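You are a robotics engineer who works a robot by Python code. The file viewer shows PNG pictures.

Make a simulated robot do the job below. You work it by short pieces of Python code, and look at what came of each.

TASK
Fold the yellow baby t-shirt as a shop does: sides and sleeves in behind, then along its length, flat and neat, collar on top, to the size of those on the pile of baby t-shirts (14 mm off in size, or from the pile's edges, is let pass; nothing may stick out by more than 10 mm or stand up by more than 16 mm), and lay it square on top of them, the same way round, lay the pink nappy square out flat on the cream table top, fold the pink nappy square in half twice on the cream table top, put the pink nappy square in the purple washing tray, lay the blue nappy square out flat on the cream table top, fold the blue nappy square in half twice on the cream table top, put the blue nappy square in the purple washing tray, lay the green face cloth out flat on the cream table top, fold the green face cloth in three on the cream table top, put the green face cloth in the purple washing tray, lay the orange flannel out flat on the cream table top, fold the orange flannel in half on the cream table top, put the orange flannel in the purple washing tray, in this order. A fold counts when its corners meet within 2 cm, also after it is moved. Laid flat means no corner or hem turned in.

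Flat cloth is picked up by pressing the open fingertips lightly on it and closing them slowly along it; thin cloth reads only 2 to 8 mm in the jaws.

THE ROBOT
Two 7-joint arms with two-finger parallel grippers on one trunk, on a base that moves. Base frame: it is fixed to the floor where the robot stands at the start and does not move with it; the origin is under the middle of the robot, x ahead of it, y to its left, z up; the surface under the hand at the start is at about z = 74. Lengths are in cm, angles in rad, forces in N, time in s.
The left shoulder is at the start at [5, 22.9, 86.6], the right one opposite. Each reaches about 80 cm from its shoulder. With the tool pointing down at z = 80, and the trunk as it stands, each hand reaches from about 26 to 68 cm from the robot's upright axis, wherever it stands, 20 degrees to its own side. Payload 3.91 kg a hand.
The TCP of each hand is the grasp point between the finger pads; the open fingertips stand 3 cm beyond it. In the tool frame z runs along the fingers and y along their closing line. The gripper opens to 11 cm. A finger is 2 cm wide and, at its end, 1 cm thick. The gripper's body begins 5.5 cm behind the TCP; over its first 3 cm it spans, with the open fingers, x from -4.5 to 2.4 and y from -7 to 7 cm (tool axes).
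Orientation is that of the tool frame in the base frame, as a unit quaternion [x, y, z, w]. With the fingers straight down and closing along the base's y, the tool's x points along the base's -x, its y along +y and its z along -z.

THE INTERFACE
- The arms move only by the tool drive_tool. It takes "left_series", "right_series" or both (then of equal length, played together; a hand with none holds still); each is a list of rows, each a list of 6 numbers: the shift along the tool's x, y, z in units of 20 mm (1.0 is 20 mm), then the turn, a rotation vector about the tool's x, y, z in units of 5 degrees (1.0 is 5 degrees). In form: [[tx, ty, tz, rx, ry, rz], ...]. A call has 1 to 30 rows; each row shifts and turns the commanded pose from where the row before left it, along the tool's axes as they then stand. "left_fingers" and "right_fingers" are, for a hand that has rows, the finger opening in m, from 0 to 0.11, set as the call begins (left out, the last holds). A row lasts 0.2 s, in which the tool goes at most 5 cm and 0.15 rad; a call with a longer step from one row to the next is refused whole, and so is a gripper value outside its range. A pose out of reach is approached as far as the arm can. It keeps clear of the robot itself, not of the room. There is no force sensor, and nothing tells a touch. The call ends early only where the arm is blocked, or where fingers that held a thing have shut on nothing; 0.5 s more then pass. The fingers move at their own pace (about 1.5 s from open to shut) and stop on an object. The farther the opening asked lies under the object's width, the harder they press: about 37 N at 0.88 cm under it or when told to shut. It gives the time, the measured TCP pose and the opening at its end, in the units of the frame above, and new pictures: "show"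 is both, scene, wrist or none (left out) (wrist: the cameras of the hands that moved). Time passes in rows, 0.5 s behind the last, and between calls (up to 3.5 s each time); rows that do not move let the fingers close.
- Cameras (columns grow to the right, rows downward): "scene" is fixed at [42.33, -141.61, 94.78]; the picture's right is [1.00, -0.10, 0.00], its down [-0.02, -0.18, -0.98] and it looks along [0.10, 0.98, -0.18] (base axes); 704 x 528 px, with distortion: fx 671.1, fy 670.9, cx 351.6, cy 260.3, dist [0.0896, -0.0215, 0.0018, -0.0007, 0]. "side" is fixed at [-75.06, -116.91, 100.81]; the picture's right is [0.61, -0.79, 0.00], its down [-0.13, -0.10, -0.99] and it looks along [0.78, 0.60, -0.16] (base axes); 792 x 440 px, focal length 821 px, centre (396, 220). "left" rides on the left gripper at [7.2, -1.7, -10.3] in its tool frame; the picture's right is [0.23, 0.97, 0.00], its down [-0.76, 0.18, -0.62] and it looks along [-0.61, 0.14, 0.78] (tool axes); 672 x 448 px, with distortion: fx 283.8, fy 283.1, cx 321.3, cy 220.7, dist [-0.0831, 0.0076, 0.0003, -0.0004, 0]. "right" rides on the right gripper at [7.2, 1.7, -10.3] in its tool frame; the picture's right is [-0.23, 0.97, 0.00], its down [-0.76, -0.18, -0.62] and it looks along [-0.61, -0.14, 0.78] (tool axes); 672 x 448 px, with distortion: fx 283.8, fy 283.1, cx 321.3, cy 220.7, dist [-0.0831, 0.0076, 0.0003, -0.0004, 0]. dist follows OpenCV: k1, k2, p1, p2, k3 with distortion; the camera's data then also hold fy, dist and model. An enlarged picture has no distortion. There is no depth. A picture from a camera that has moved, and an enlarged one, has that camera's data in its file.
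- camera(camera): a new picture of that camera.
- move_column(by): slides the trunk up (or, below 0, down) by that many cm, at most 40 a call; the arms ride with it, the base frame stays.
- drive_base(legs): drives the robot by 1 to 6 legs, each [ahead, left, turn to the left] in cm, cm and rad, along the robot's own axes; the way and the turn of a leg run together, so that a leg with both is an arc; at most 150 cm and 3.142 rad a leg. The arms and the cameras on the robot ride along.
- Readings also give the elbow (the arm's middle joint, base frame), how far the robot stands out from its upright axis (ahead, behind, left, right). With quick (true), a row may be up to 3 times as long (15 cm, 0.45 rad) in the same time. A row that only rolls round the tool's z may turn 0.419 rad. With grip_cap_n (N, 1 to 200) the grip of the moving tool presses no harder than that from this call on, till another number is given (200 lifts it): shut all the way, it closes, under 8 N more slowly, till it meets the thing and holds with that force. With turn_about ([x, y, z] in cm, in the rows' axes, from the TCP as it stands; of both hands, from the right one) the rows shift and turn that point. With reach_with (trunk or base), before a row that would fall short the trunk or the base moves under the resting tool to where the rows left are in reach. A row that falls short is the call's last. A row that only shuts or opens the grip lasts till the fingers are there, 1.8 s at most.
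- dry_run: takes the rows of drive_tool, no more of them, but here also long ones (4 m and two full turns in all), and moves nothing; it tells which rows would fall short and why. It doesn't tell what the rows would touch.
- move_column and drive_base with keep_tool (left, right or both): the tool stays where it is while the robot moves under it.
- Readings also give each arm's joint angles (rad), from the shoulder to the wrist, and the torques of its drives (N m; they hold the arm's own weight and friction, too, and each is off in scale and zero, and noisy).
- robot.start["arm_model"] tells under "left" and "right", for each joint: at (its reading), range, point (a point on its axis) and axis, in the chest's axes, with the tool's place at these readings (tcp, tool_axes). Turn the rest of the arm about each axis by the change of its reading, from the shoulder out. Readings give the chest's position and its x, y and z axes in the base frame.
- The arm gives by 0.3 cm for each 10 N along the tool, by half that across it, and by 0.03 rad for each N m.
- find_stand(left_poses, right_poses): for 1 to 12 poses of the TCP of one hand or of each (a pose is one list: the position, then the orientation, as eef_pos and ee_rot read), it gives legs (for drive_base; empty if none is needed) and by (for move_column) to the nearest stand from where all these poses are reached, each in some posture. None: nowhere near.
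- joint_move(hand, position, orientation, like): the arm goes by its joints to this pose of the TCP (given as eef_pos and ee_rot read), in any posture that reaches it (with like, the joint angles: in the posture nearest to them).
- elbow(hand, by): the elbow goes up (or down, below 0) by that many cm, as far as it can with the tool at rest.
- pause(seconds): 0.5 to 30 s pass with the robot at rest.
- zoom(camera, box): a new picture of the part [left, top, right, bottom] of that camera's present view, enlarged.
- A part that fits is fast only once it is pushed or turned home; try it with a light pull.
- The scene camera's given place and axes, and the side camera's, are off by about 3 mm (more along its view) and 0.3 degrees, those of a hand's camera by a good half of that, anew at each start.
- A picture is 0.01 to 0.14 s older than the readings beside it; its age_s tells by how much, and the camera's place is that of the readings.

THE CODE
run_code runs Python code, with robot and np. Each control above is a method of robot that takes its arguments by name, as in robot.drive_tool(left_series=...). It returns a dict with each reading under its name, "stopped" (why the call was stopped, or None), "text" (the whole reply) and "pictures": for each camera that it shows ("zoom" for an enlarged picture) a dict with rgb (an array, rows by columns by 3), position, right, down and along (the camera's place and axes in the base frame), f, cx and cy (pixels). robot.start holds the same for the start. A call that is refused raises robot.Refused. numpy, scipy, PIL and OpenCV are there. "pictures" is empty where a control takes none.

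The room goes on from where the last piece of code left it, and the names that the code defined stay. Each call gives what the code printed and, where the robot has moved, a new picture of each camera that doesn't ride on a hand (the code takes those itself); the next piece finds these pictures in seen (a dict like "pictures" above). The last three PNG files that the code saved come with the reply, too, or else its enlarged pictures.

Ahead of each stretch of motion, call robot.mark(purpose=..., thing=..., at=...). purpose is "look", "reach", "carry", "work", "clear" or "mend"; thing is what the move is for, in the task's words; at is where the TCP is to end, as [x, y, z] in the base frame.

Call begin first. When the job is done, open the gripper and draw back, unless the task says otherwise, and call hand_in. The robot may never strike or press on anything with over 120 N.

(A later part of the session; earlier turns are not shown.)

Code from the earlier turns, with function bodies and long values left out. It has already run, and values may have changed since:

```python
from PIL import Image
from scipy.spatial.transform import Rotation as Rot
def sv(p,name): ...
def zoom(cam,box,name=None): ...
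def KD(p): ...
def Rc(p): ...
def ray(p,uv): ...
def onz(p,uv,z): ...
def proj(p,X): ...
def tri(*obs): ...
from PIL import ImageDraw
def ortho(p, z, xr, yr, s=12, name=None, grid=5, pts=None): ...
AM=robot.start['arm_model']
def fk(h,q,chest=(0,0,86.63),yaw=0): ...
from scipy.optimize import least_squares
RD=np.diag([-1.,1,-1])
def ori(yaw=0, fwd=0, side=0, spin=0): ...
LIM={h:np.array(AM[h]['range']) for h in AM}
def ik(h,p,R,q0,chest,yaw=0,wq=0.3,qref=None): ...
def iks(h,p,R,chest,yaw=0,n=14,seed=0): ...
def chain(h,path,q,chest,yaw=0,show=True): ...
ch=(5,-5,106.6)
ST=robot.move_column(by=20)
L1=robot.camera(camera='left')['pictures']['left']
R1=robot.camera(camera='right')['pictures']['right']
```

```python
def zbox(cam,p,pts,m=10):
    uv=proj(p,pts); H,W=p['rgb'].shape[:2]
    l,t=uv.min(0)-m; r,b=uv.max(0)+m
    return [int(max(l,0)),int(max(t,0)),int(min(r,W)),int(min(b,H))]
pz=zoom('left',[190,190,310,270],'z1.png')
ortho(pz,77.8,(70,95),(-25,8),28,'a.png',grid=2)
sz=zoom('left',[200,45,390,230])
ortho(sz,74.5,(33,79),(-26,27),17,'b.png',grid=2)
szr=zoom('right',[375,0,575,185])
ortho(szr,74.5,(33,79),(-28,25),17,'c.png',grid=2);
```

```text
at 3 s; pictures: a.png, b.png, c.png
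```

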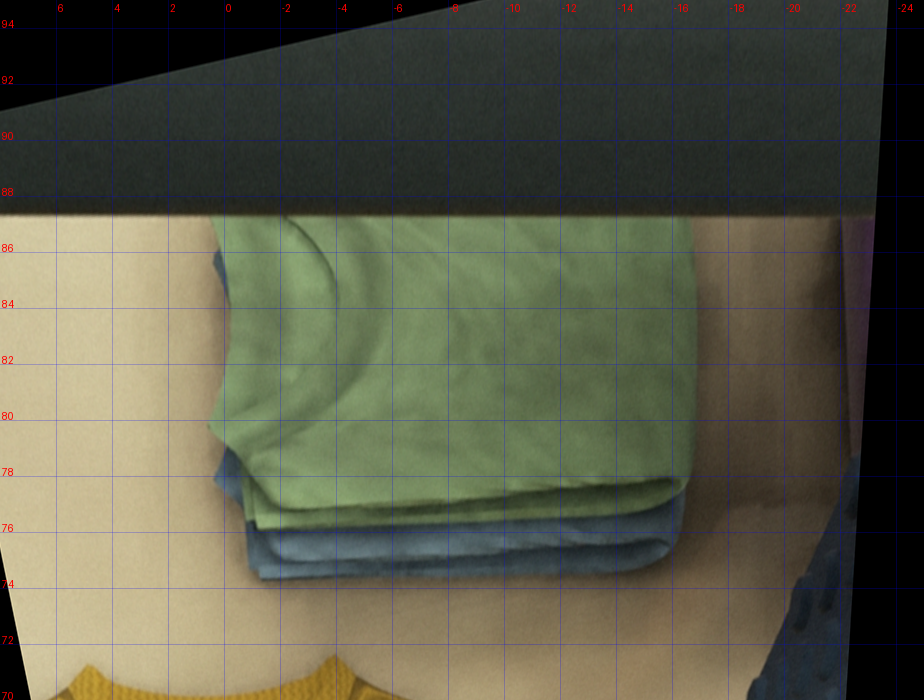

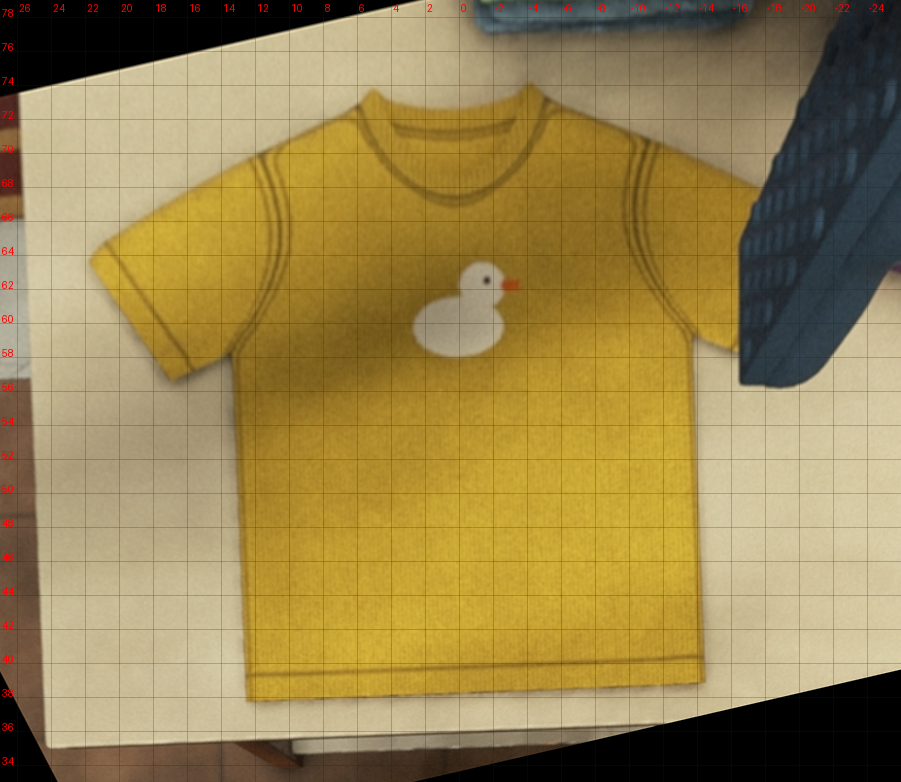

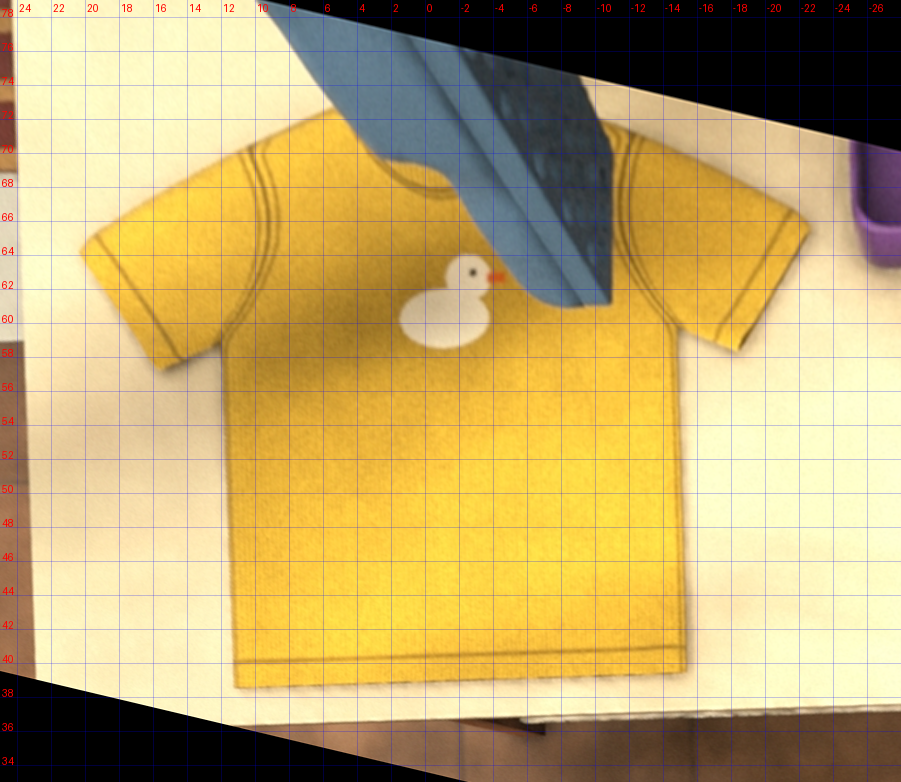

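```python
from scipy.spatial.transform import Slerp, RotationSpline
from scipy.interpolate import PchipInterpolator
def meas(h,st=None):
    st=st or ST
    return np.array(st[h+'_eef_pos'],float),Rot.from_quat(st[h+'_ee_rot']).as_matrix()
def chest(st=None):
    st=st or ST; ax=np.array(st['chest axes']); return np.array(st['chest position']),np.arctan2(ax[0][1],ax[0][0])
def qof(h): return np.array(ST[h+'_joint angles'])
C,_=chest()
qR,e,a,pts=ik('right',np.array([60,-20,86.]),ori(spin=180,fwd=10),np.array([1.3,0.6,-1.6,1.2,-1.6,1.3,0.6]),C);print(qR.round(2),e,a,pts[3].round())
qL,e,a,pts=ik('left',np.array([41,-11,86.]),ori(spin=180),np.array([1.6,0.2,-1.8,1.5,-1.5,1.4,1.4]),C);print(qL.round(2),e,a,pts[3].round())
for h,q1 in (('right',qR),('left',qL)):
    q0=qof(h)
    for t in np.linspace(0,1,11):
        p,Rt,pts,_=fk(h,q0+(q1-q0)*t,C); print(h,round(t,1),'tcp',p.round(),'wr',pts[5].round(),'elb',pts[3].round(),'z',Rt[:,2].round(2))
```

```text
[ 1.57  0.56 -1.64  1.25 -1.66  1.37  0.71] 0.00016372292956071436 0.00035320099503936174 [ 32. -38. 107.]
[ 1.65 -0.08 -1.72  1.39 -1.46  1.43  1.46] 0.0014241264380230447 0.0018887755295265882 [ 36.  18. 109.]
right 0.0 tcp [ 37. -31. 127.] wr [ 37. -31. 146.] elb [ 12. -39. 132.] z [ 0.01 -0.   -1.  ]
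right 0.1 tcp [ 36. -42. 126.] wr [ 33. -44. 144.] elb [  7. -44. 129.] z [ 0.13  0.09 -0.99]
right 0.2 tcp [ 34. -51. 121.] wr [ 30. -55. 139.] elb [  4. -49. 124.] z [ 0.21  0.17 -0.96]
right 0.3 tcp [ 33. -57. 113.] wr [ 29. -62. 130.] elb [  3. -52. 118.] z [ 0.24  0.26 -0.93]
right 0.4 tcp [ 35. -59. 104.] wr [ 30. -66. 121.] elb [  4. -53. 112.] z [ 0.23  0.35 -0.91]
right 0.5 tcp [ 39. -57.  95.] wr [ 35. -65. 112.] elb [  7. -54. 107.] z [ 0.19  0.43 -0.88]
right 0.6 tcp [ 44. -51.  89.] wr [ 41. -60. 105.] elb [ 12. -53. 103.] z [ 0.12  0.46 -0.88]
right 0.7 tcp [ 49. -43.  85.] wr [ 48. -52. 102.] elb [ 18. -51. 101.] z [ 0.05  0.43 -0.9 ]
right 0.8 tcp [ 53. -35.  83.] wr [ 53. -41. 101.] elb [ 23. -47. 101.] z [ 0.02  0.34 -0.94]
right 0.9 tcp [ 57. -27.  84.] wr [ 56. -30. 102.] elb [ 29. -43. 103.] z [ 0.05  0.19 -0.98]
right 1.0 tcp [ 60. -20.  86.] wr [ 57. -20. 105.] elb [ 32. -38. 107.] z [ 0.17 -0.   -0.98]
left 0.0 tcp [ 35.   2. 123.] wr [ 35.   2. 142.] elb [ 19.  26. 134.] z [ 0. -0. -1.]
left 0.1 tcp [ 38.   1. 120.] wr [ 38.   0. 139.] elb [ 22.  25. 133.] z [ 0.    0.04 -1.  ]
left 0.2 tcp [ 40.   0. 116.] wr [ 40.  -1. 135.] elb [ 24.  24. 131.] z [-0.    0.07 -1.  ]
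left 0.3 tcp [ 41.  -1. 112.] wr [ 41.  -3. 131.] elb [ 27.  24. 129.] z [-0.    0.09 -1.  ]
left 0.4 tcp [ 43.  -2. 108.] wr [ 43.  -4. 127.] elb [ 29.  23. 127.] z [ 0.    0.11 -0.99]
left 0.5 tcp [ 43.  -3. 104.] wr [ 43.  -5. 123.] elb [ 31.  22. 124.] z [ 0.    0.11 -0.99]
left 0.6 tcp [ 44.  -4. 100.] wr [ 44.  -6. 119.] elb [ 32.  21. 121.] z [ 0.01  0.11 -0.99]
left 0.7 tcp [44. -6. 96.] wr [ 44.  -8. 115.] elb [ 34.  21. 118.] z [ 0.01  0.1  -1.  ]
left 0.8 tcp [43. -7. 93.] wr [ 43.  -9. 112.] elb [ 35.  20. 115.] z [ 0.01  0.07 -1.  ]
left 0.9 tcp [42. -9. 89.] wr [ 42. -10. 108.] elb [ 35.  19. 112.] z [ 0.01  0.04 -1.  ]
left 1.0 tcp [ 41. -11.  86.] wr [ 41. -11. 105.] elb [ 36.  18. 109.] z [ 0. -0. -1.]
at 3 s; pictures: none, as the robot has not moved
```

```python
CMD={h:meas(h) for h in ('left','right')}
PIC={}
def rep(st=None):
    st=st or ST
    for h in ('left','right'):
        p,Rm=meas(h,st)
        print(h,p,'d',(p-CMD[h][0]).round(2),'%.1fdeg'%np.degrees(Rot.from_matrix(Rm@CMD[h][1].T).magnitude()),'open',st[h+'_opening'],'q',np.round(st[h+'_joint angles'],2),'elb',np.round(st[h+'_elbow']))
    print('t',st['clock'],'chest',st['chest position'],'stopped',st['stopped'])
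def plan(W,v=4.0,w=0.13,ease=True,nmin=1):
    hs=list(W); n=len(W[hs[0]])
    P={};Q={}
    for h in hs:
        P[h]=[CMD[h][0]];Q[h]=[CMD[h][1]]
        for wp in W[h]:
            if isinstance(wp,tuple) and len(wp)==2: p,Rm=wp
            else: p,Rm=wp,None
            P[h].append(np.array(p,float) if p is not None else P[h][-1]);Q[h].append(Rm if Rm is not None else Q[h][-1])
    vv=np.broadcast_to(v,(n,))
    dt=[max(1e-3,*[max(np.linalg.norm(P[h][i+1]-P[h][i])/vv[i],Rot.from_matrix(Q[h][i+1]@Q[h][i].T).magnitude()/w) for h in hs]) for i in range(n)]
    T=np.r_[0,np.cumsum(dt)]
    fp={h:PchipInterpolator(T,np.array(P[h])) for h in hs}; fr={h:Slerp(T,Rot.from_matrix(np.array(Q[h]))) for h in hs}
    N=max(nmin,int(np.ceil(T[-1]))+(1 if ease and T[-1]>2 else 0))
    while True:
        wt=np.ones(N)
        if ease and N>=4: wt[0]=wt[-1]=0.5
        ts=np.minimum(np.cumsum(wt)/wt.sum()*T[-1],T[-1])
        out={h:[(fp[h](t),fr[h](t).as_matrix()) for t in ts] for h in hs}
        ok=True
        for h in hs:
            pp,RR=CMD[h]
            for p,Rm in out[h]:
                if np.linalg.norm(p-pp)>4.9 or Rot.from_matrix(RR.T@Rm).magnitude()>0.147: ok=False
                pp,RR=p,Rm
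        if ok: return out
        N+=1
def rows(h,poses,start=None):
    pp,RR=start or CMD[h]; o=[]
    for p,Rm in poses:
        o.append([float(x) for x in np.r_[RR.T@(p-pp)/2.0,np.degrees(Rot.from_matrix(RR.T@Rm).as_rotvec())/5]]); pp,RR=p,Rm
    return o
def play(out,lf=None,rf=None,show=None,quiet=False,**kw):
    global ST
    N=len(next(iter(out.values()))); k=int(np.ceil(N/30)); cuts=np.linspace(0,N,k+1).round().astype(int)
    for a,b in zip(cuts[:-1],cuts[1:]):
        args={h+'_series':rows(h,out[h][a:b]) for h in out}
        if a==0:
            if lf is not None: args['left_fingers']=lf/100
            if rf is not None: args['right_fingers']=rf/100
        if show and b==N: args['show']=show
        ST=robot.drive_tool(**args,**kw)
        for h in out: CMD[h]=out[h][b-1]
        PIC.update(ST['pictures'])
        far=[h for h in out if np.linalg.norm(meas(h)[0]-CMD[h][0])>1.5 or Rot.from_matrix(meas(h)[1]@CMD[h][1].T).magnitude()>0.08]
        if ST['stopped'] or far:
            rep(); print(ST['text'][:900])
            for h in out: CMD[h]=meas(h)
            raise RuntimeError('stopped: %s %s'%(ST['stopped'],far))
    if not quiet: rep()
def WW(L,R):
    W={}
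    if L is not None: W['left']=L
    if R is not None: W['right']=R
    return W
def go(L=None,R=None,lf=None,rf=None,v=4.0,w=0.13,show=None,quiet=False,nmin=1,**kw):
    play(plan(WW(L,R),v,w,nmin=nmin),lf,rf,show,quiet,**kw)
def dry(L=None,R=None,v=4.5,w=0.14):
    out=plan(WW(L,R),v,w); N=len(next(iter(out.values())))
    idx=np.unique(np.linspace(0,N-1,min(N,30)).round().astype(int))
    print(N,'rows:',robot.dry_run(**{h+'_series':rows(h,[out[h][i] for i in idx]) for h in out})['text'])
    return out
def jm(h,p,Rm,like=None):
    global ST
    a=dict(hand=h,position=[float(x) for x in p],orientation=[float(x) for x in Rot.from_matrix(Rm).as_quat()])
    if like is not None: a['like']=[float(x) for x in like]
    ST=robot.joint_move(**a); CMD[h]=(np.array(p,float),Rm); rep()
def cam(c,name=None):
    p=robot.camera(camera=c)['pictures'][c]; PIC[c]=p
    if name: sv(p,name)
    return p
pR=np.array([46,-25,90.]);RR_=ori(spin=180,fwd=12)
qR,e,a,pts=ik('right',pR,RR_,np.array([1.3,0.8,-1.5,1.6,-1.6,1.3,0.6]),C);print(qR.round(2),pts[3].round())
for t in np.linspace(0,1,6):
    p,Rt,pts,_=fk('right',qof('right')+(qR-qof('right'))*t,C); print('tcp',p.round(),'wr',pts[5].round())
robot.mark(purpose='reach',thing='yellow baby t-shirt',at=[64.5,-19,77.3])
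jm('right',pR,RR_,qR)
Lp=[((38,-2,108),ori(spin=60)),((40,-7,94),ori(spin=125)),((41,-12,82),ori(spin=182))]
Rp=[((52,-23,86),ori(spin=180,fwd=12)),((58,-21,83.5),ori(spin=181,fwd=12)),((63.5,-19,82),ori(spin=182,fwd=12))]
dry(Lp,Rp);
```

```text
[ 1.66  1.02 -1.62  1.97 -1.69  1.46  0.96] [ 23. -48. 108.]
tcp [ 37. -31. 127.] wr [ 37. -31. 146.]
tcp [ 33. -47. 121.] wr [ 30. -48. 140.]
tcp [ 32. -54. 108.] wr [ 29. -57. 127.]
tcp [ 37. -49.  96.] wr [ 35. -53. 115.]
tcp [ 43. -37.  91.] wr [ 41. -40. 109.]
tcp [ 46. -25.  90.] wr [ 42. -25. 109.]
left [ 35.     1.76 123.17] d [-0.02 -0.02  0.04] 0.1deg open 11.0 q [ 2.7   0.16 -1.98  1.31 -0.48  1.77 -2.13] elb [ 19.  26. 134.]
right [ 46.03 -25.04  90.04] d [ 0.03 -0.04  0.04] 0.3deg open 11.0 q [ 1.67  1.02 -1.64  1.96 -1.68  1.45  0.96] elb [ 23. -48. 109.]
t 8.6 chest [0.02, 0.0, 106.86] stopped None
24 rows: every row is in reach
at 9 s; pictures: scene, side
```

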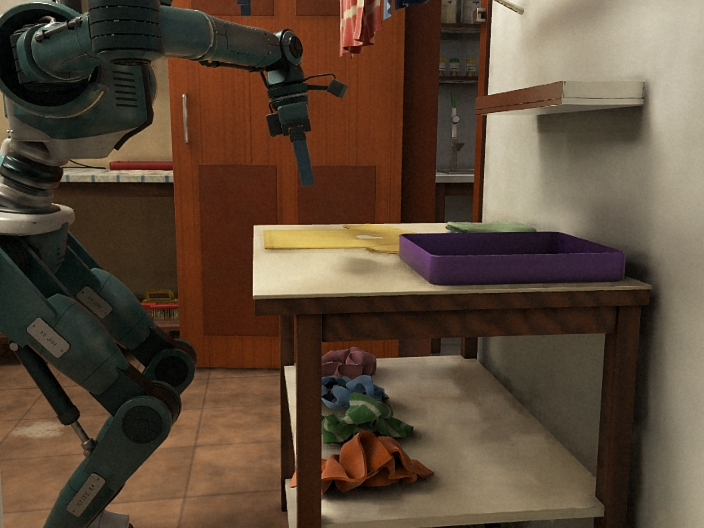

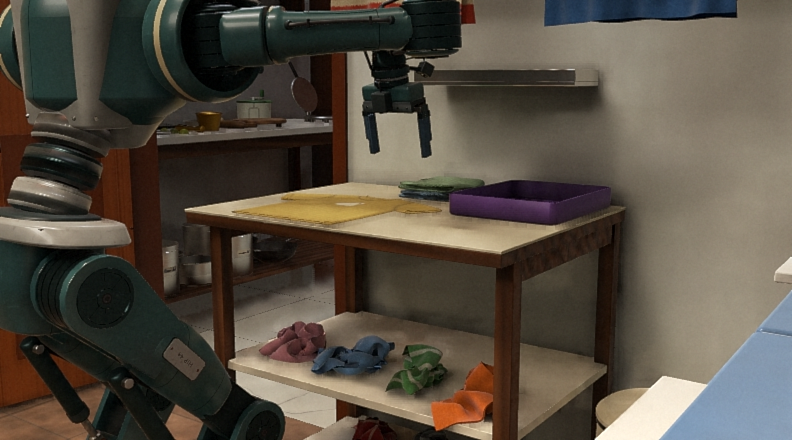

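```python
go(Lp,Rp,lf=4,rf=4,show='wrist')
sv(PIC['left'],'l.png');sv(PIC['right'],'r.png')
```

```text
left [ 41.05 -12.02  81.96] d [ 0.05 -0.02 -0.04] 0.3deg open 3.98 q [ 1.92 -0.27 -2.18  1.33 -1.    1.03  1.36] elb [ 33.  13. 116.]
right [ 63.5  -19.05  82.01] d [ 0.   -0.05  0.01] 0.3deg open 3.98 q [ 1.51  0.44 -1.67  1.03 -1.67  1.26  0.59] elb [ 34. -34. 105.]
t 14.1 chest [-0.02, 0.0, 106.69] stopped None
at 14 s; pictures: scene, side, l.png, r.png
```

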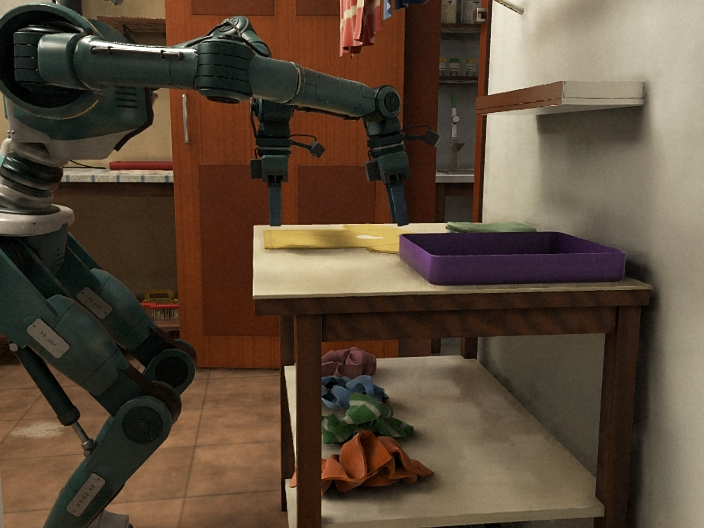

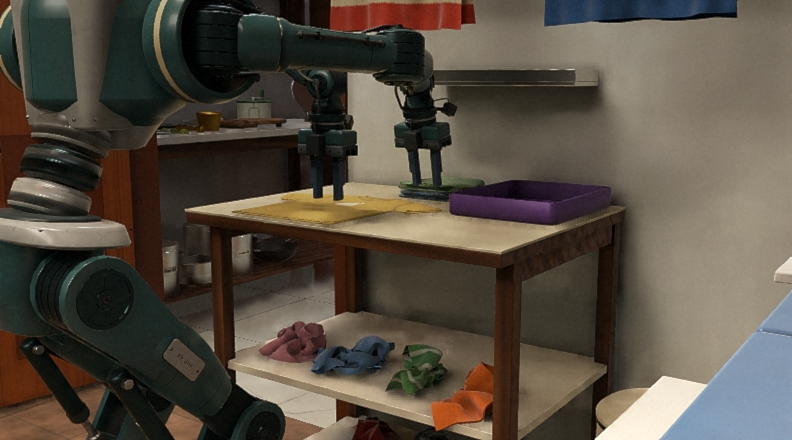

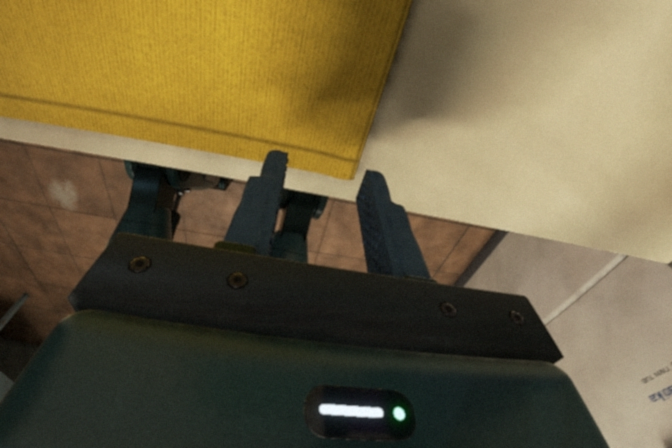

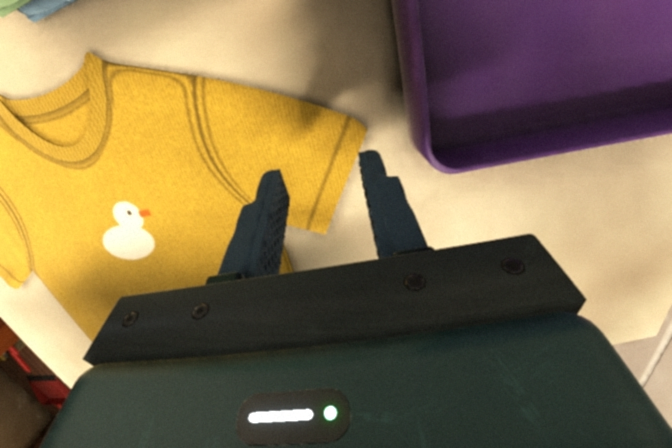

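```python
print('L hem corner',onz(PIC['left'],(352,180),74.4),onz(PIC['left'],(410,2),74.4))
print('R cuff',onz(PIC['right'],(366,127),74.4),onz(PIC['right'],(327,233),74.4),'shoulder',onz(PIC['right'],(200,75),74.4),'collar',onz(PIC['right'],(92,52),74.4),'tray',onz(PIC['right'],(415,120),78.6))
def tips(h,op=None,pose=None):
    p,Rm=pose or meas(h); op=ST[h+'_opening'] if op is None else op
    return np.array([p+Rm@np.array([sx,sy*(op/2+dy),3]) for sy in (-1,1) for sx in (-1,1) for dy in (0,0.8)])
def mark(p,pts,name,col=(255,0,0),r=2):
    I=Image.fromarray(p['rgb']); d=ImageDraw.Draw(I)
    for u,v in proj(p,np.array(pts).reshape(-1,3)): d.ellipse([u-r,v-r,u+r,v+r],outline=col)
    I.save(name)
T=np.r_[tips('left'),tips('right')]
s1=zoom('side',[300,160,460,240]);mark(s1,T,'z1.png')
s2=zoom('scene',[255,180,425,280]);mark(s2,T,'z2.png')
s3=zoom('right',[240,110,430,250]);mark(s3,tips('right'),'z3.png')
```

```text
L hem corner [ 38.73372553 -14.89860645  74.4       ] [ 49.73190979 -14.38049384  74.4       ]
R cuff [ 65.3812894  -22.15098853  74.4       ] [ 57.96463432 -18.21466118  74.4       ] shoulder [ 70.55529917 -12.33964031  74.4       ] collar [73.63757915 -5.61135218 74.4       ] tray [ 66.00905012 -24.30763056  78.6       ]
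at 14 s; pictures: z1.png, z2.png, z3.png
```

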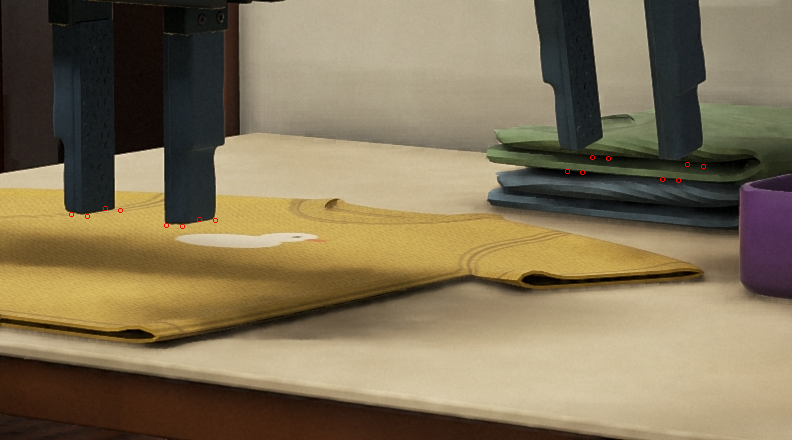

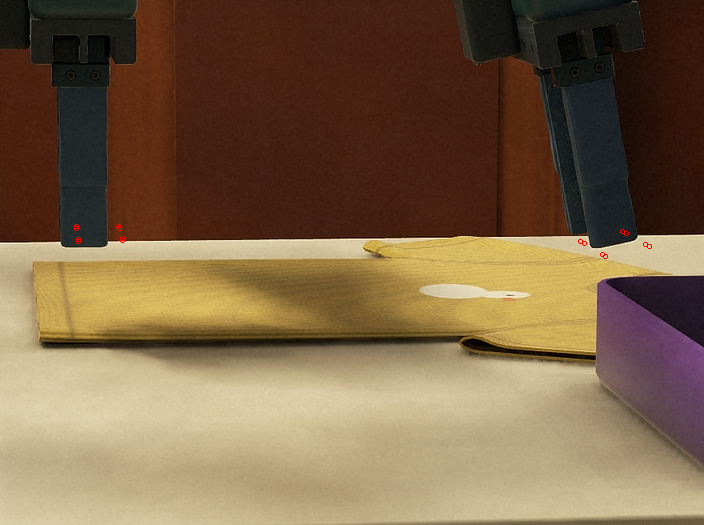

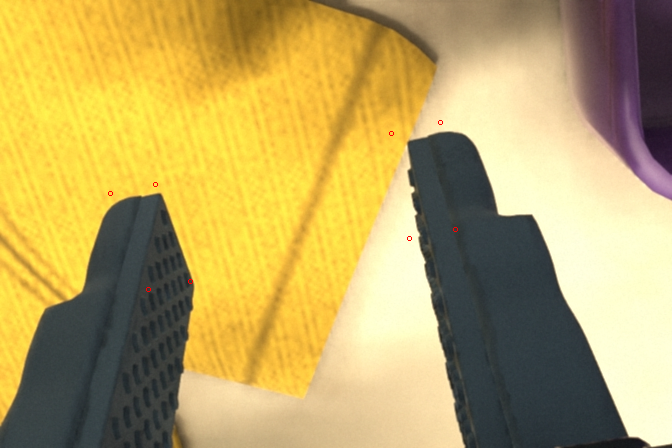

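```python
def tq(): return {h:np.array(ST[h+'_joint torques']) for h in ('left','right')}
def force(h,t0):
    C,yw=chest(); p,Rt,pts,axs=fk(h,qof(h),C,yw)
    J=np.array([np.cross(axs[i],(p-pts[i])/100) for i in range(7)])
    d=np.array(ST[h+'_joint torques'])-t0[h]
    return (-np.linalg.lstsq(J,d,rcond=None)[0]).round(1)
go([((41.0,-13.2,78.4),ori(spin=182))],[((64.0,-19.4,78.1),ori(spin=182,fwd=6))],rf=3.6,v=2)
t0=tq();print(t0)
go([(41.0,-13.2,77.1)],[(64.0,-19.4,76.8)],v=0.5,show='wrist')
print(tq(),force('left',t0),force('right',t0))
T=np.r_[tips('left'),tips('right')]
s1=zoom('side',[300,175,460,235]);sv(s1,'z1.png')
sv(PIC['left'],'l.png');sv(PIC['right'],'r.png')
```

```text
left [ 41.   -13.22  78.43] d [ 0.   -0.02  0.03] 0.4deg open 3.98 q [ 1.77 -0.29 -2.14  1.25 -1.15  1.07  1.41] elb [ 34.  12. 111.]
right [ 64.02 -19.45  78.11] d [ 0.02 -0.05  0.01] 0.1deg open 3.58 q [ 1.44  0.32 -1.67  0.78 -1.61  1.29  0.44] elb [ 35. -31. 102.]
t 15.0 chest [0.01, 0.02, 106.61] stopped None
{'left': array([16.13,  2.67,  5.83, -2.41,  0.02, -0.08, -0.06]), 'right': array([15.88,  0.75,  4.26,  0.14, -0.14, -0.19,  0.03])}
left [ 40.99 -13.21  77.56] d [-0.01 -0.01  0.46] 0.6deg open 3.98 q [ 1.68 -0.26 -2.06  1.23 -1.29  1.14  1.44] elb [ 34.  13. 109.]
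right [ 63.97 -19.44  76.95] d [-0.03 -0.04  0.15] 0.2deg open 3.58 q [ 1.42  0.31 -1.67  0.76 -1.61  1.27  0.43] elb [ 35. -31. 102.]
t 16.2 chest [-0.06, 0.03, 106.55] stopped None
{'left': array([12.56,  0.84,  4.06, -2.27, -0.18, -0.27, -0.14]), 'right': array([1.499e+01, 6.900e-01, 3.510e+00, 3.200e-01, 1.000e-02, 3.000e-02,
       5.000e-02])} [-1.   4.  10.9] [1.4 0.1 1.1]
at 16 s; pictures: scene, side, z1.png, l.png, r.png
```

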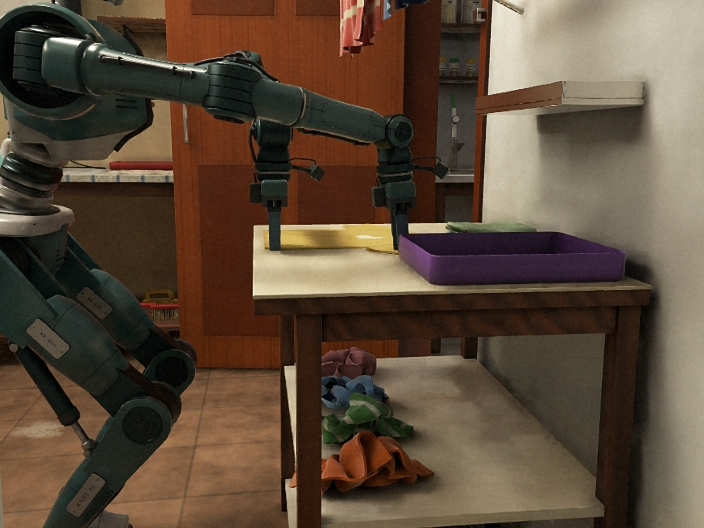

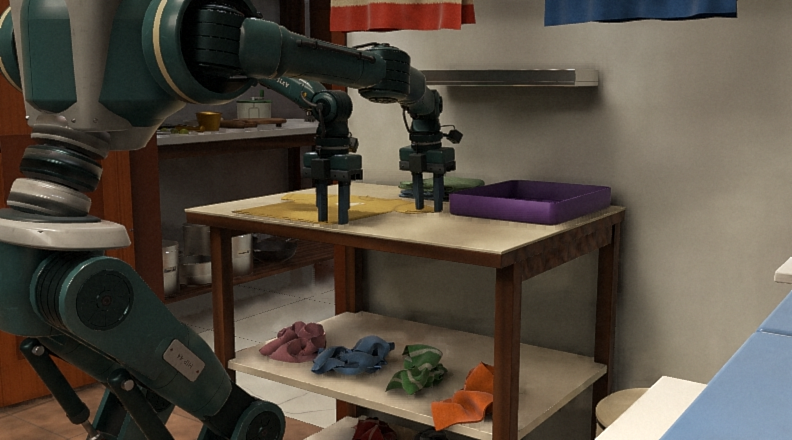

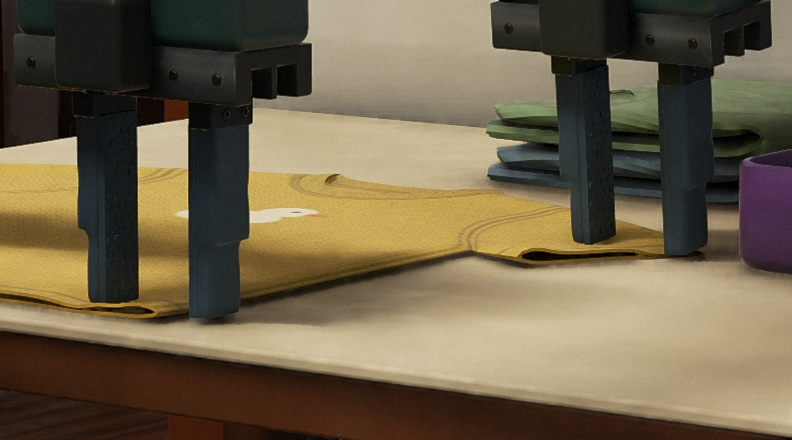

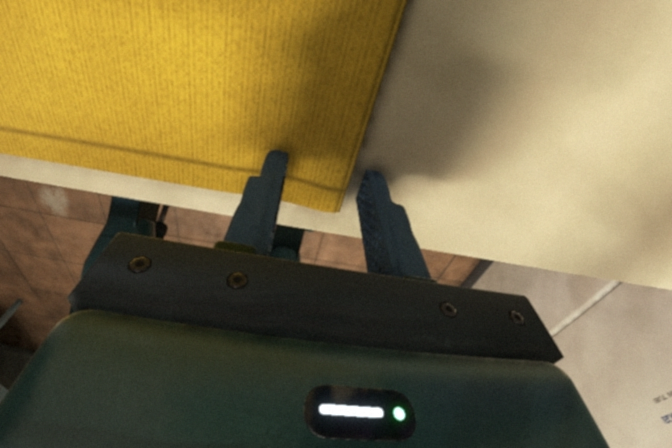

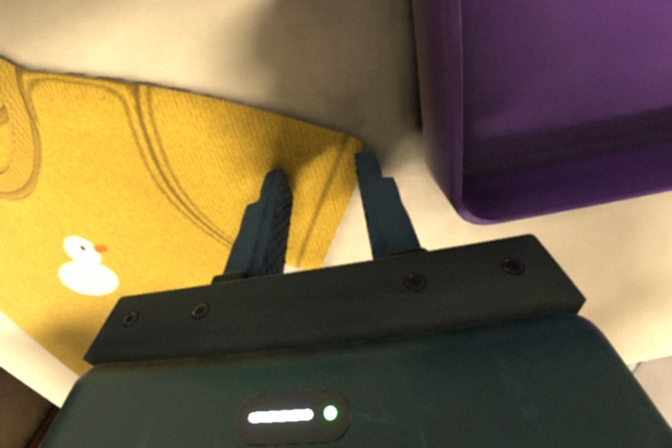

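```python
def hold(hs,n=1): return {h:[CMD[h]]*n for h in hs}
robot.mark(purpose='reach',thing='yellow baby t-shirt',at=[41,-13.2,77.4])
play({'left':[(np.array([41.0,-13.2,77.4]),CMD['left'][1])]*9,'right':[CMD['right']]*9},lf=0,rf=0,show='wrist',grip_cap_n=7.5)
s1=zoom('side',[300,175,460,235]);sv(s1,'z1.png')
zoom('left',[230,110,420,250],'l.png');zoom('right',[230,110,420,250],'r.png');
```

```text
left [ 41.01 -13.13  77.62] d [0.01 0.07 0.22] 0.3deg open 0.5 q [ 1.68 -0.25 -2.05  1.24 -1.29  1.13  1.44] elb [ 34.  14. 109.]
right [ 64.04 -19.38  76.94] d [0.04 0.02 0.14] 0.2deg open 0.36 q [ 1.42  0.31 -1.67  0.76 -1.61  1.27  0.43] elb [ 35. -30. 102.]
t 18.6 chest [-0.03, 0.03, 106.54] stopped None
at 19 s; pictures: scene, side, z1.png, l.png, r.png
```

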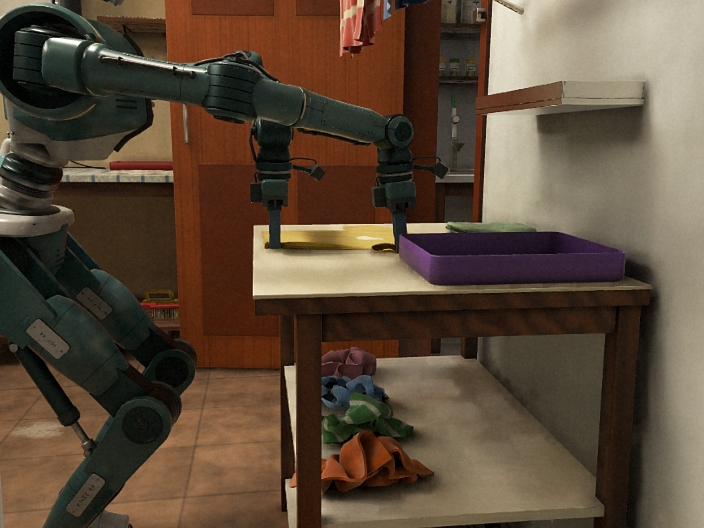

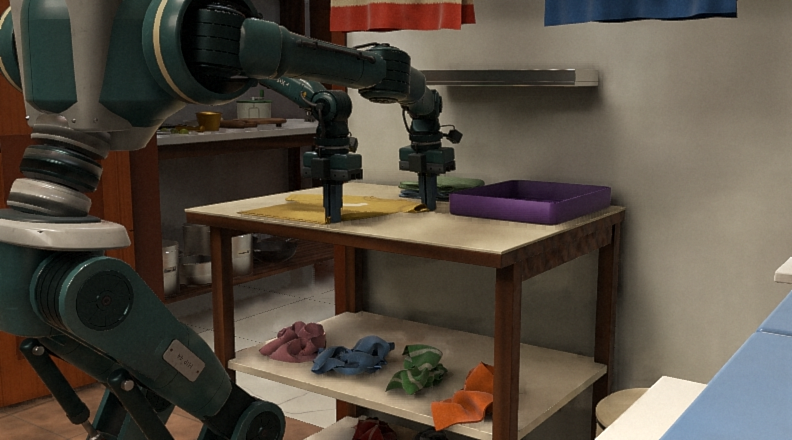

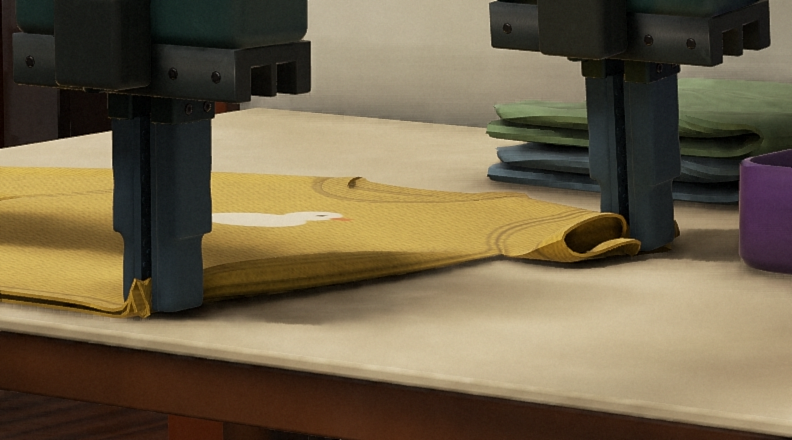

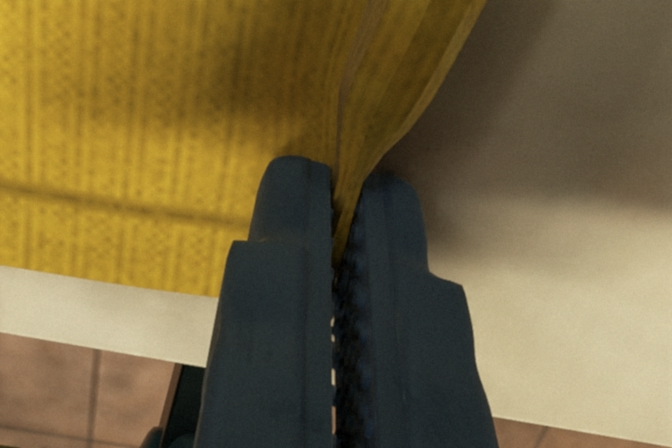

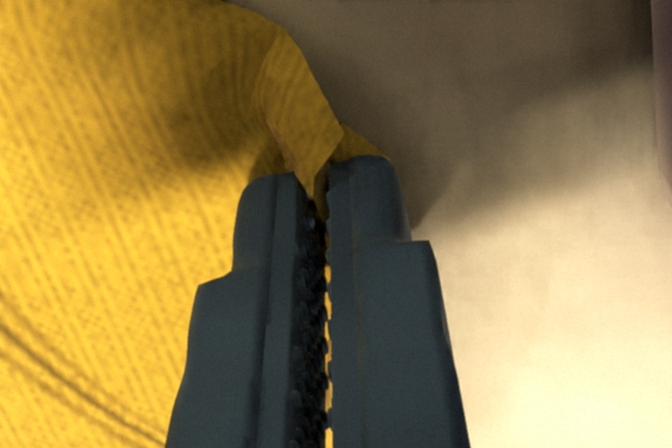

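```python
def pair(Lpos,psi,el,dA=22.9,dV=7.0):
    c,s=np.cos(np.radians(psi)),np.sin(np.radians(psi))
    a=np.array([c,s,0]); oh=np.array([s,-c,0]); o=oh*np.cos(np.radians(el))+np.array([0,0,1])*np.sin(np.radians(el))
    Lpos=np.array(Lpos,float); return Lpos,Lpos+dA*a+dV*o
Lp=[];Rp=[]
for Lq,psi,el in (((40.5,-12,80.5),-2,10),((37,-7,83),-22,25),((33,1,88),-50,50),((31,10,97),-75,75),((30.5,16,110),-87.6,88)):
    l,r=pair(Lq,psi,el); Lp.append((l,ori(spin=180+psi))); Rp.append((r,ori(spin=180+psi,fwd=4))); print(l.round(1),r.round(1))
dry(Lp,Rp)
C,_=chest()
chain('left',Lp,qof('left'),C);chain('right',Rp,qof('right'),C);
```

```text
[ 40.5 -12.   80.5] [ 63.1 -19.7  81.7]
[37. -7. 83.] [ 55.9 -21.5  86. ]
[33.  1. 88.] [ 44.3 -19.4  93.4]
[31. 10. 97.] [ 35.2 -12.6 103.8]
[ 30.5  16.  110. ] [ 31.2  -6.9 117. ]
15 rows: every row is in reach
[ 40. -12.  80.] [ 1.55 -0.13 -1.77  1.34 -1.55  1.37  1.43] err 0.0 0.0 elb [ 35.  17. 105.]
[37. -7. 83.] [ 1.62  0.05 -1.76  1.66 -1.54  1.38  1.22] err 0.0 0.0 elb [ 36.  23. 108.]
[33.  1. 88.] [ 1.78  0.31 -1.75  2.03 -1.44  1.38  0.82] err 0.0 0.0 elb [ 35.  31. 112.]
[31. 10. 97.] [ 2.06  0.64 -1.71  2.23 -1.17  1.46  0.23] err 0.0 0.0 elb [ 28.  40. 119.]
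[ 30.  16. 110.] [ 2.46  0.8  -1.77  2.07 -0.82  1.68 -0.28] err 0.0 0.0 elb [ 20.  44. 124.]
[ 63. -20.  82.] [ 1.51  0.36 -1.67  0.85 -1.57  1.38  0.53] err 0.0 0.0 elb [ 35. -32. 104.]
[ 56. -21.  86.] [ 1.63  0.64 -1.72  1.38 -1.55  1.42  1.12] err 0.0 0.0 elb [ 31. -40. 108.]
[ 44. -19.  93.] [ 1.9   0.83 -1.8   1.91 -1.41  1.49  1.92] err 0.0 0.0 elb [ 26. -44. 113.]
[ 35. -13. 104.] [ 2.38  0.67 -1.91  2.07 -1.    1.45  2.57] err 0.0 0.0 elb [ 23. -41. 125.]
[ 31.  -7. 117.] [ 2.69  0.44 -1.87  1.77 -0.63  1.62  2.73] err 0.0 0.0 elb [ 18. -34. 132.]
at 19 s; pictures: scene, side
```

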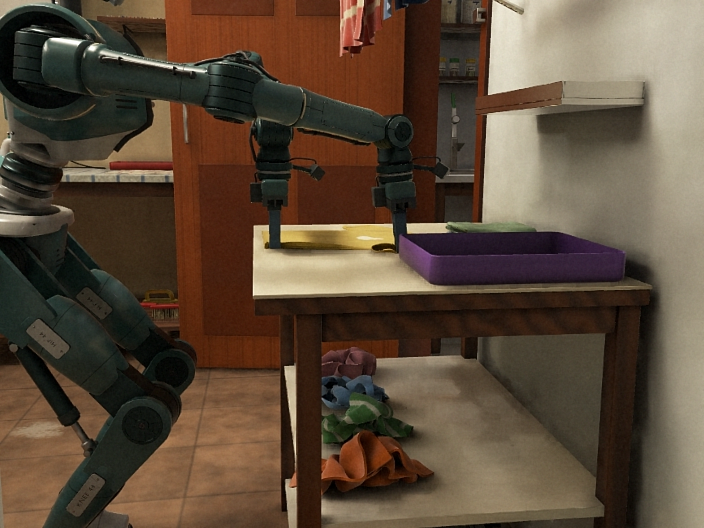

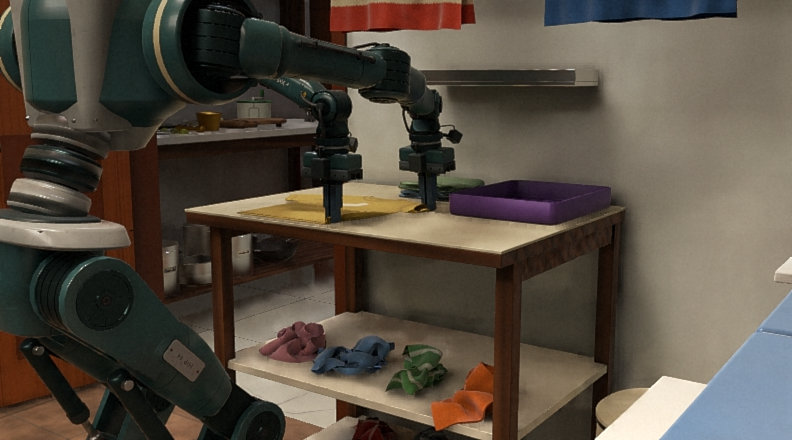

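```python
Lp=[];Rp=[]
for Lq,psi,el in (((40.5,-12,80),-2,8),((37,-7,81.5),-22,20),((33,1,85.5),-50,45),((31,10,96),-75,75),((30.5,16,110),-87.6,88)):
    l,r=pair(Lq,psi,el); Lp.append((l,ori(spin=180+psi))); Rp.append((r,ori(spin=180+psi,fwd=4)))
robot.mark(purpose='work',thing='yellow baby t-shirt',at=[30.5,16,110])
go(Lp,Rp,v=[1.5,3,3,3,3],w=0.1,show='wrist',grip_cap_n=25)
sv(PIC['left'],'l.png');sv(PIC['right'],'r.png')
```

```text
left [ 30.46  15.97 110.12] d [-0.04 -0.03  0.12] 0.2deg open 0.34 q [ 2.33  0.8  -1.61  2.06 -0.86  1.76 -0.22] elb [ 22.  44. 122.]
right [ 31.15  -6.86 116.97] d [-0.06  0.03 -0.03] 0.1deg open 0.34 q [ 2.57  0.46 -1.73  1.78 -0.71  1.68  2.82] elb [ 21. -35. 131.]
t 24.1 chest [0.01, 0.03, 106.6] stopped None
at 24 s; pictures: scene, side, l.png, r.png
```

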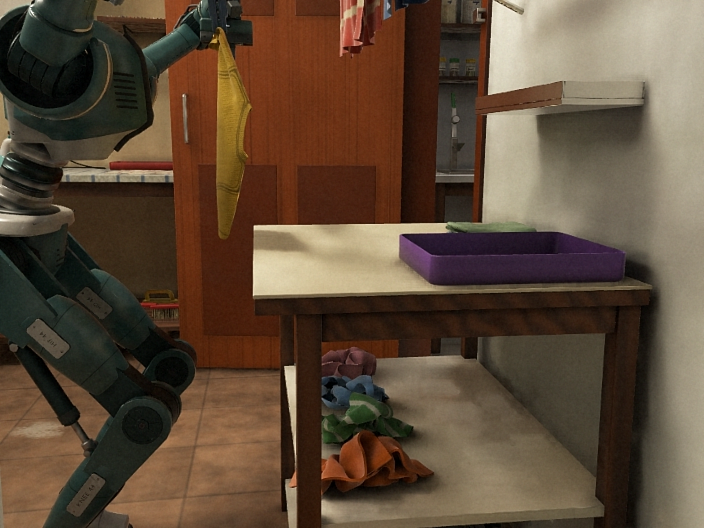

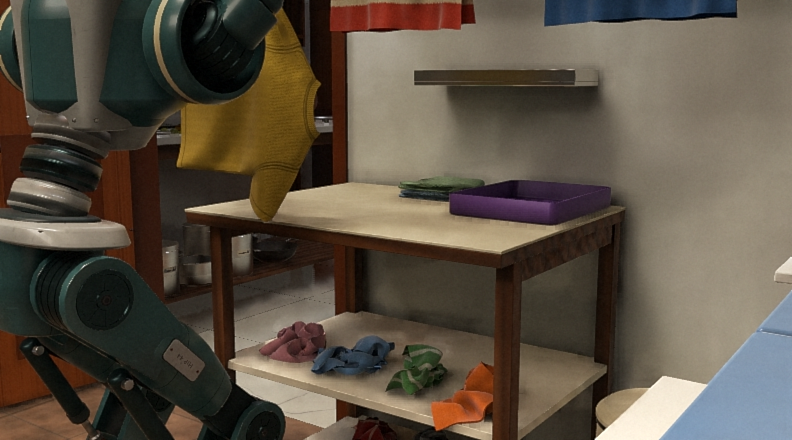

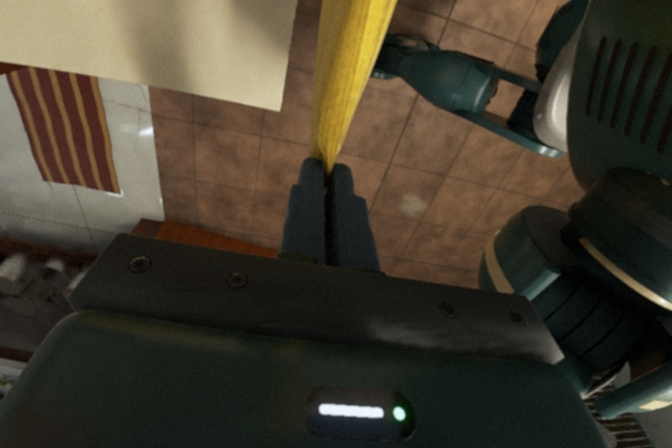

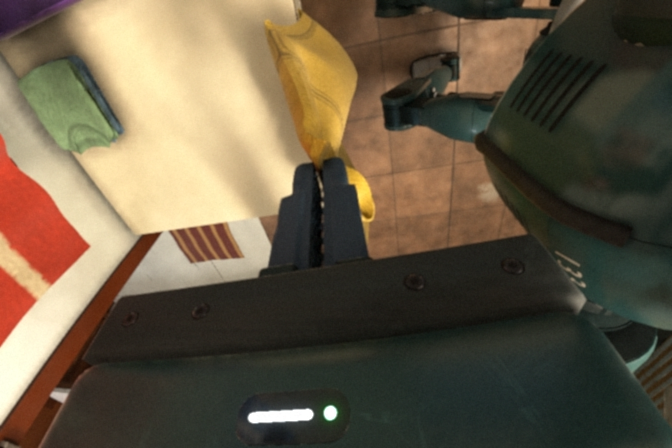

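```python
pz2=zoom('right',[5,45,140,165],'z1.png')
ortho(pz2,77.6,(71,96),(-22,6),30,'a.png',grid=2)
zoom('scene',[150,20,330,250],'z2.png');
```

```text
at 26 s; pictures: z1.png, a.png, z2.png
```

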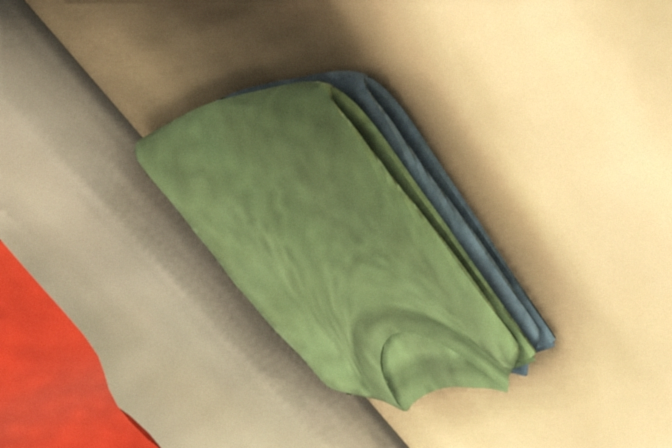

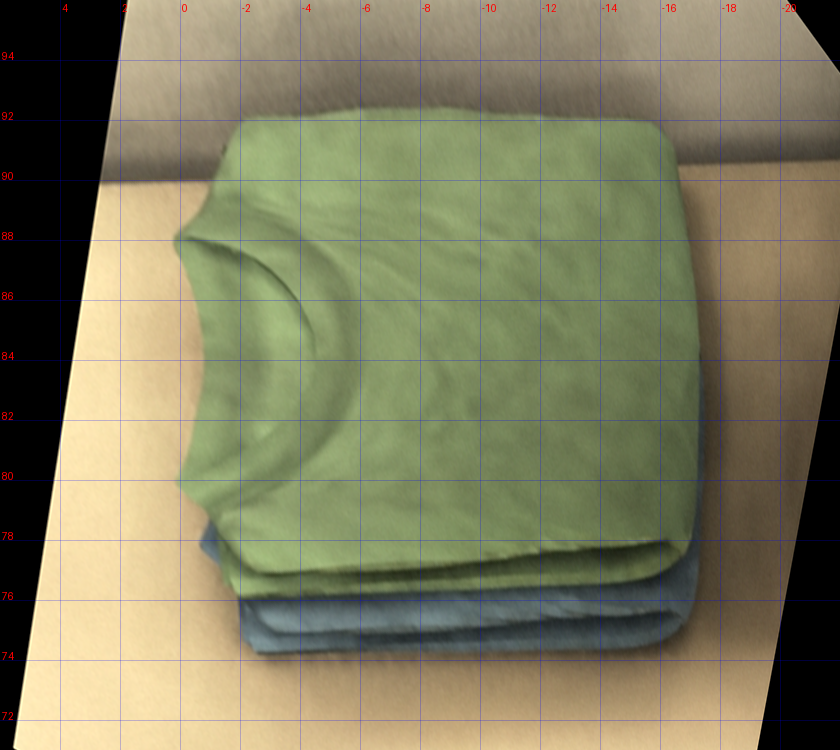

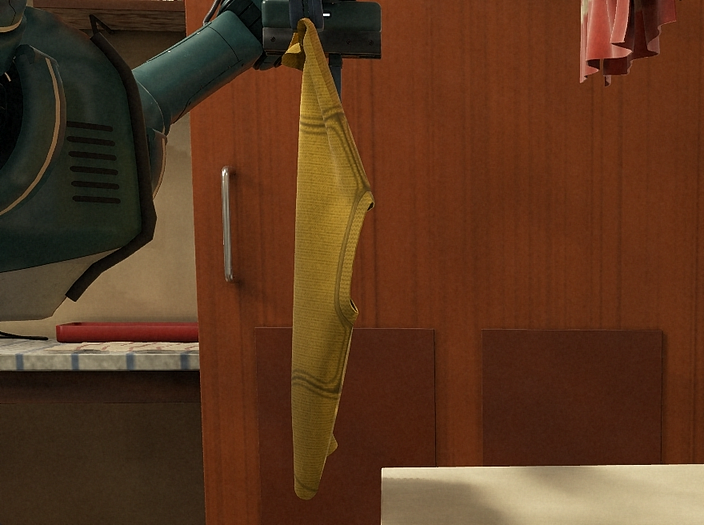

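```python
TY=2.4; TO=np.array([35.9,0.]); to_=np.array([np.cos(np.radians(TY)),np.sin(np.radians(TY))]); tl_=np.array([-to_[1],to_[0]])
def TP(s,t,z): return np.r_[TO+s*to_+t*tl_,z]
def PT(p): p=np.array(p)[...,:2]-TO; return np.stack([p@to_,p@tl_],-1).round(2)
def base(legs,**kw):
    global ST
    ST=robot.drive_base(legs=legs,**kw); PIC.update(ST['pictures'])
    for h in CMD: CMD[h]=meas(h)
    print(ST['robot x, y, heading'],ST['stands out']); rep()
def column(by,**kw):
    global ST
    ST=robot.move_column(by=by,**kw)
    for h in CMD: CMD[h]=meas(h)
    rep()
Lp=[];Rp=[]
for Lq,el in (((31,16,98),88),((36.5,16,88.5),80),((43,16,82.5),35),((54,16,80.3),10)):
    l,r=pair(Lq,-87.6,el); Lp.append((l,ori(spin=92.4))); Rp.append((r,ori(spin=92.4,fwd=4 if el>20 else 8))); print(l,r.round(1))
dry(Lp,Rp)
robot.mark(purpose='work',thing='yellow baby t-shirt',at=[66.7,16,80])
go(Lp,Rp,v=[3.5,3,2.5,2.2])
base([[8,0,0]])
zoom('side',[170,130,470,260],'z1.png');cam('left','l.png');cam('right','r.png');
```

```text
[31. 16. 98.] [ 31.7  -6.9 105. ]
[36.5 16.  88.5] [36.2 -6.9 95.4]
[43.  16.  82.5] [38.2 -7.1 86.5]
[54.  16.  80.3] [48.1 -7.2 81.5]
11 rows: every row is in reach
left [53.98 15.97 80.37] d [-0.02 -0.03  0.07] 0.2deg open 0.34 q [ 1.65  0.49 -1.94  1.35 -1.42  1.26 -0.7 ] elb [ 33.  36. 108.]
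right [48.04 -7.19 81.43] d [-0.03 -0.02 -0.09] 0.2deg open 0.34 q [ 1.9   0.3  -2.21  1.68 -1.43  0.98  2.8 ] elb [ 34. -30. 115.]
t 30.1 chest [-0.0, -0.0, 106.72] stopped None
[8.26, -0.28, -0.003] [60.0, 30.0, 43.0, 37.0]
left [62.08 16.02 80.34] d [0. 0. 0.] 0.0deg open 0.34 q [ 1.65  0.49 -1.94  1.36 -1.42  1.26 -0.69] elb [ 41.  36. 108.]
right [56.13 -7.22 81.42] d [0. 0. 0.] 0.0deg open 0.34 q [ 1.9   0.3  -2.21  1.68 -1.43  0.98  2.8 ] elb [ 42. -31. 115.]
t 31.5 chest [8.14, -0.02, 106.73] stopped None
at 32 s; pictures: scene, side, z1.png, l.png, r.png
```

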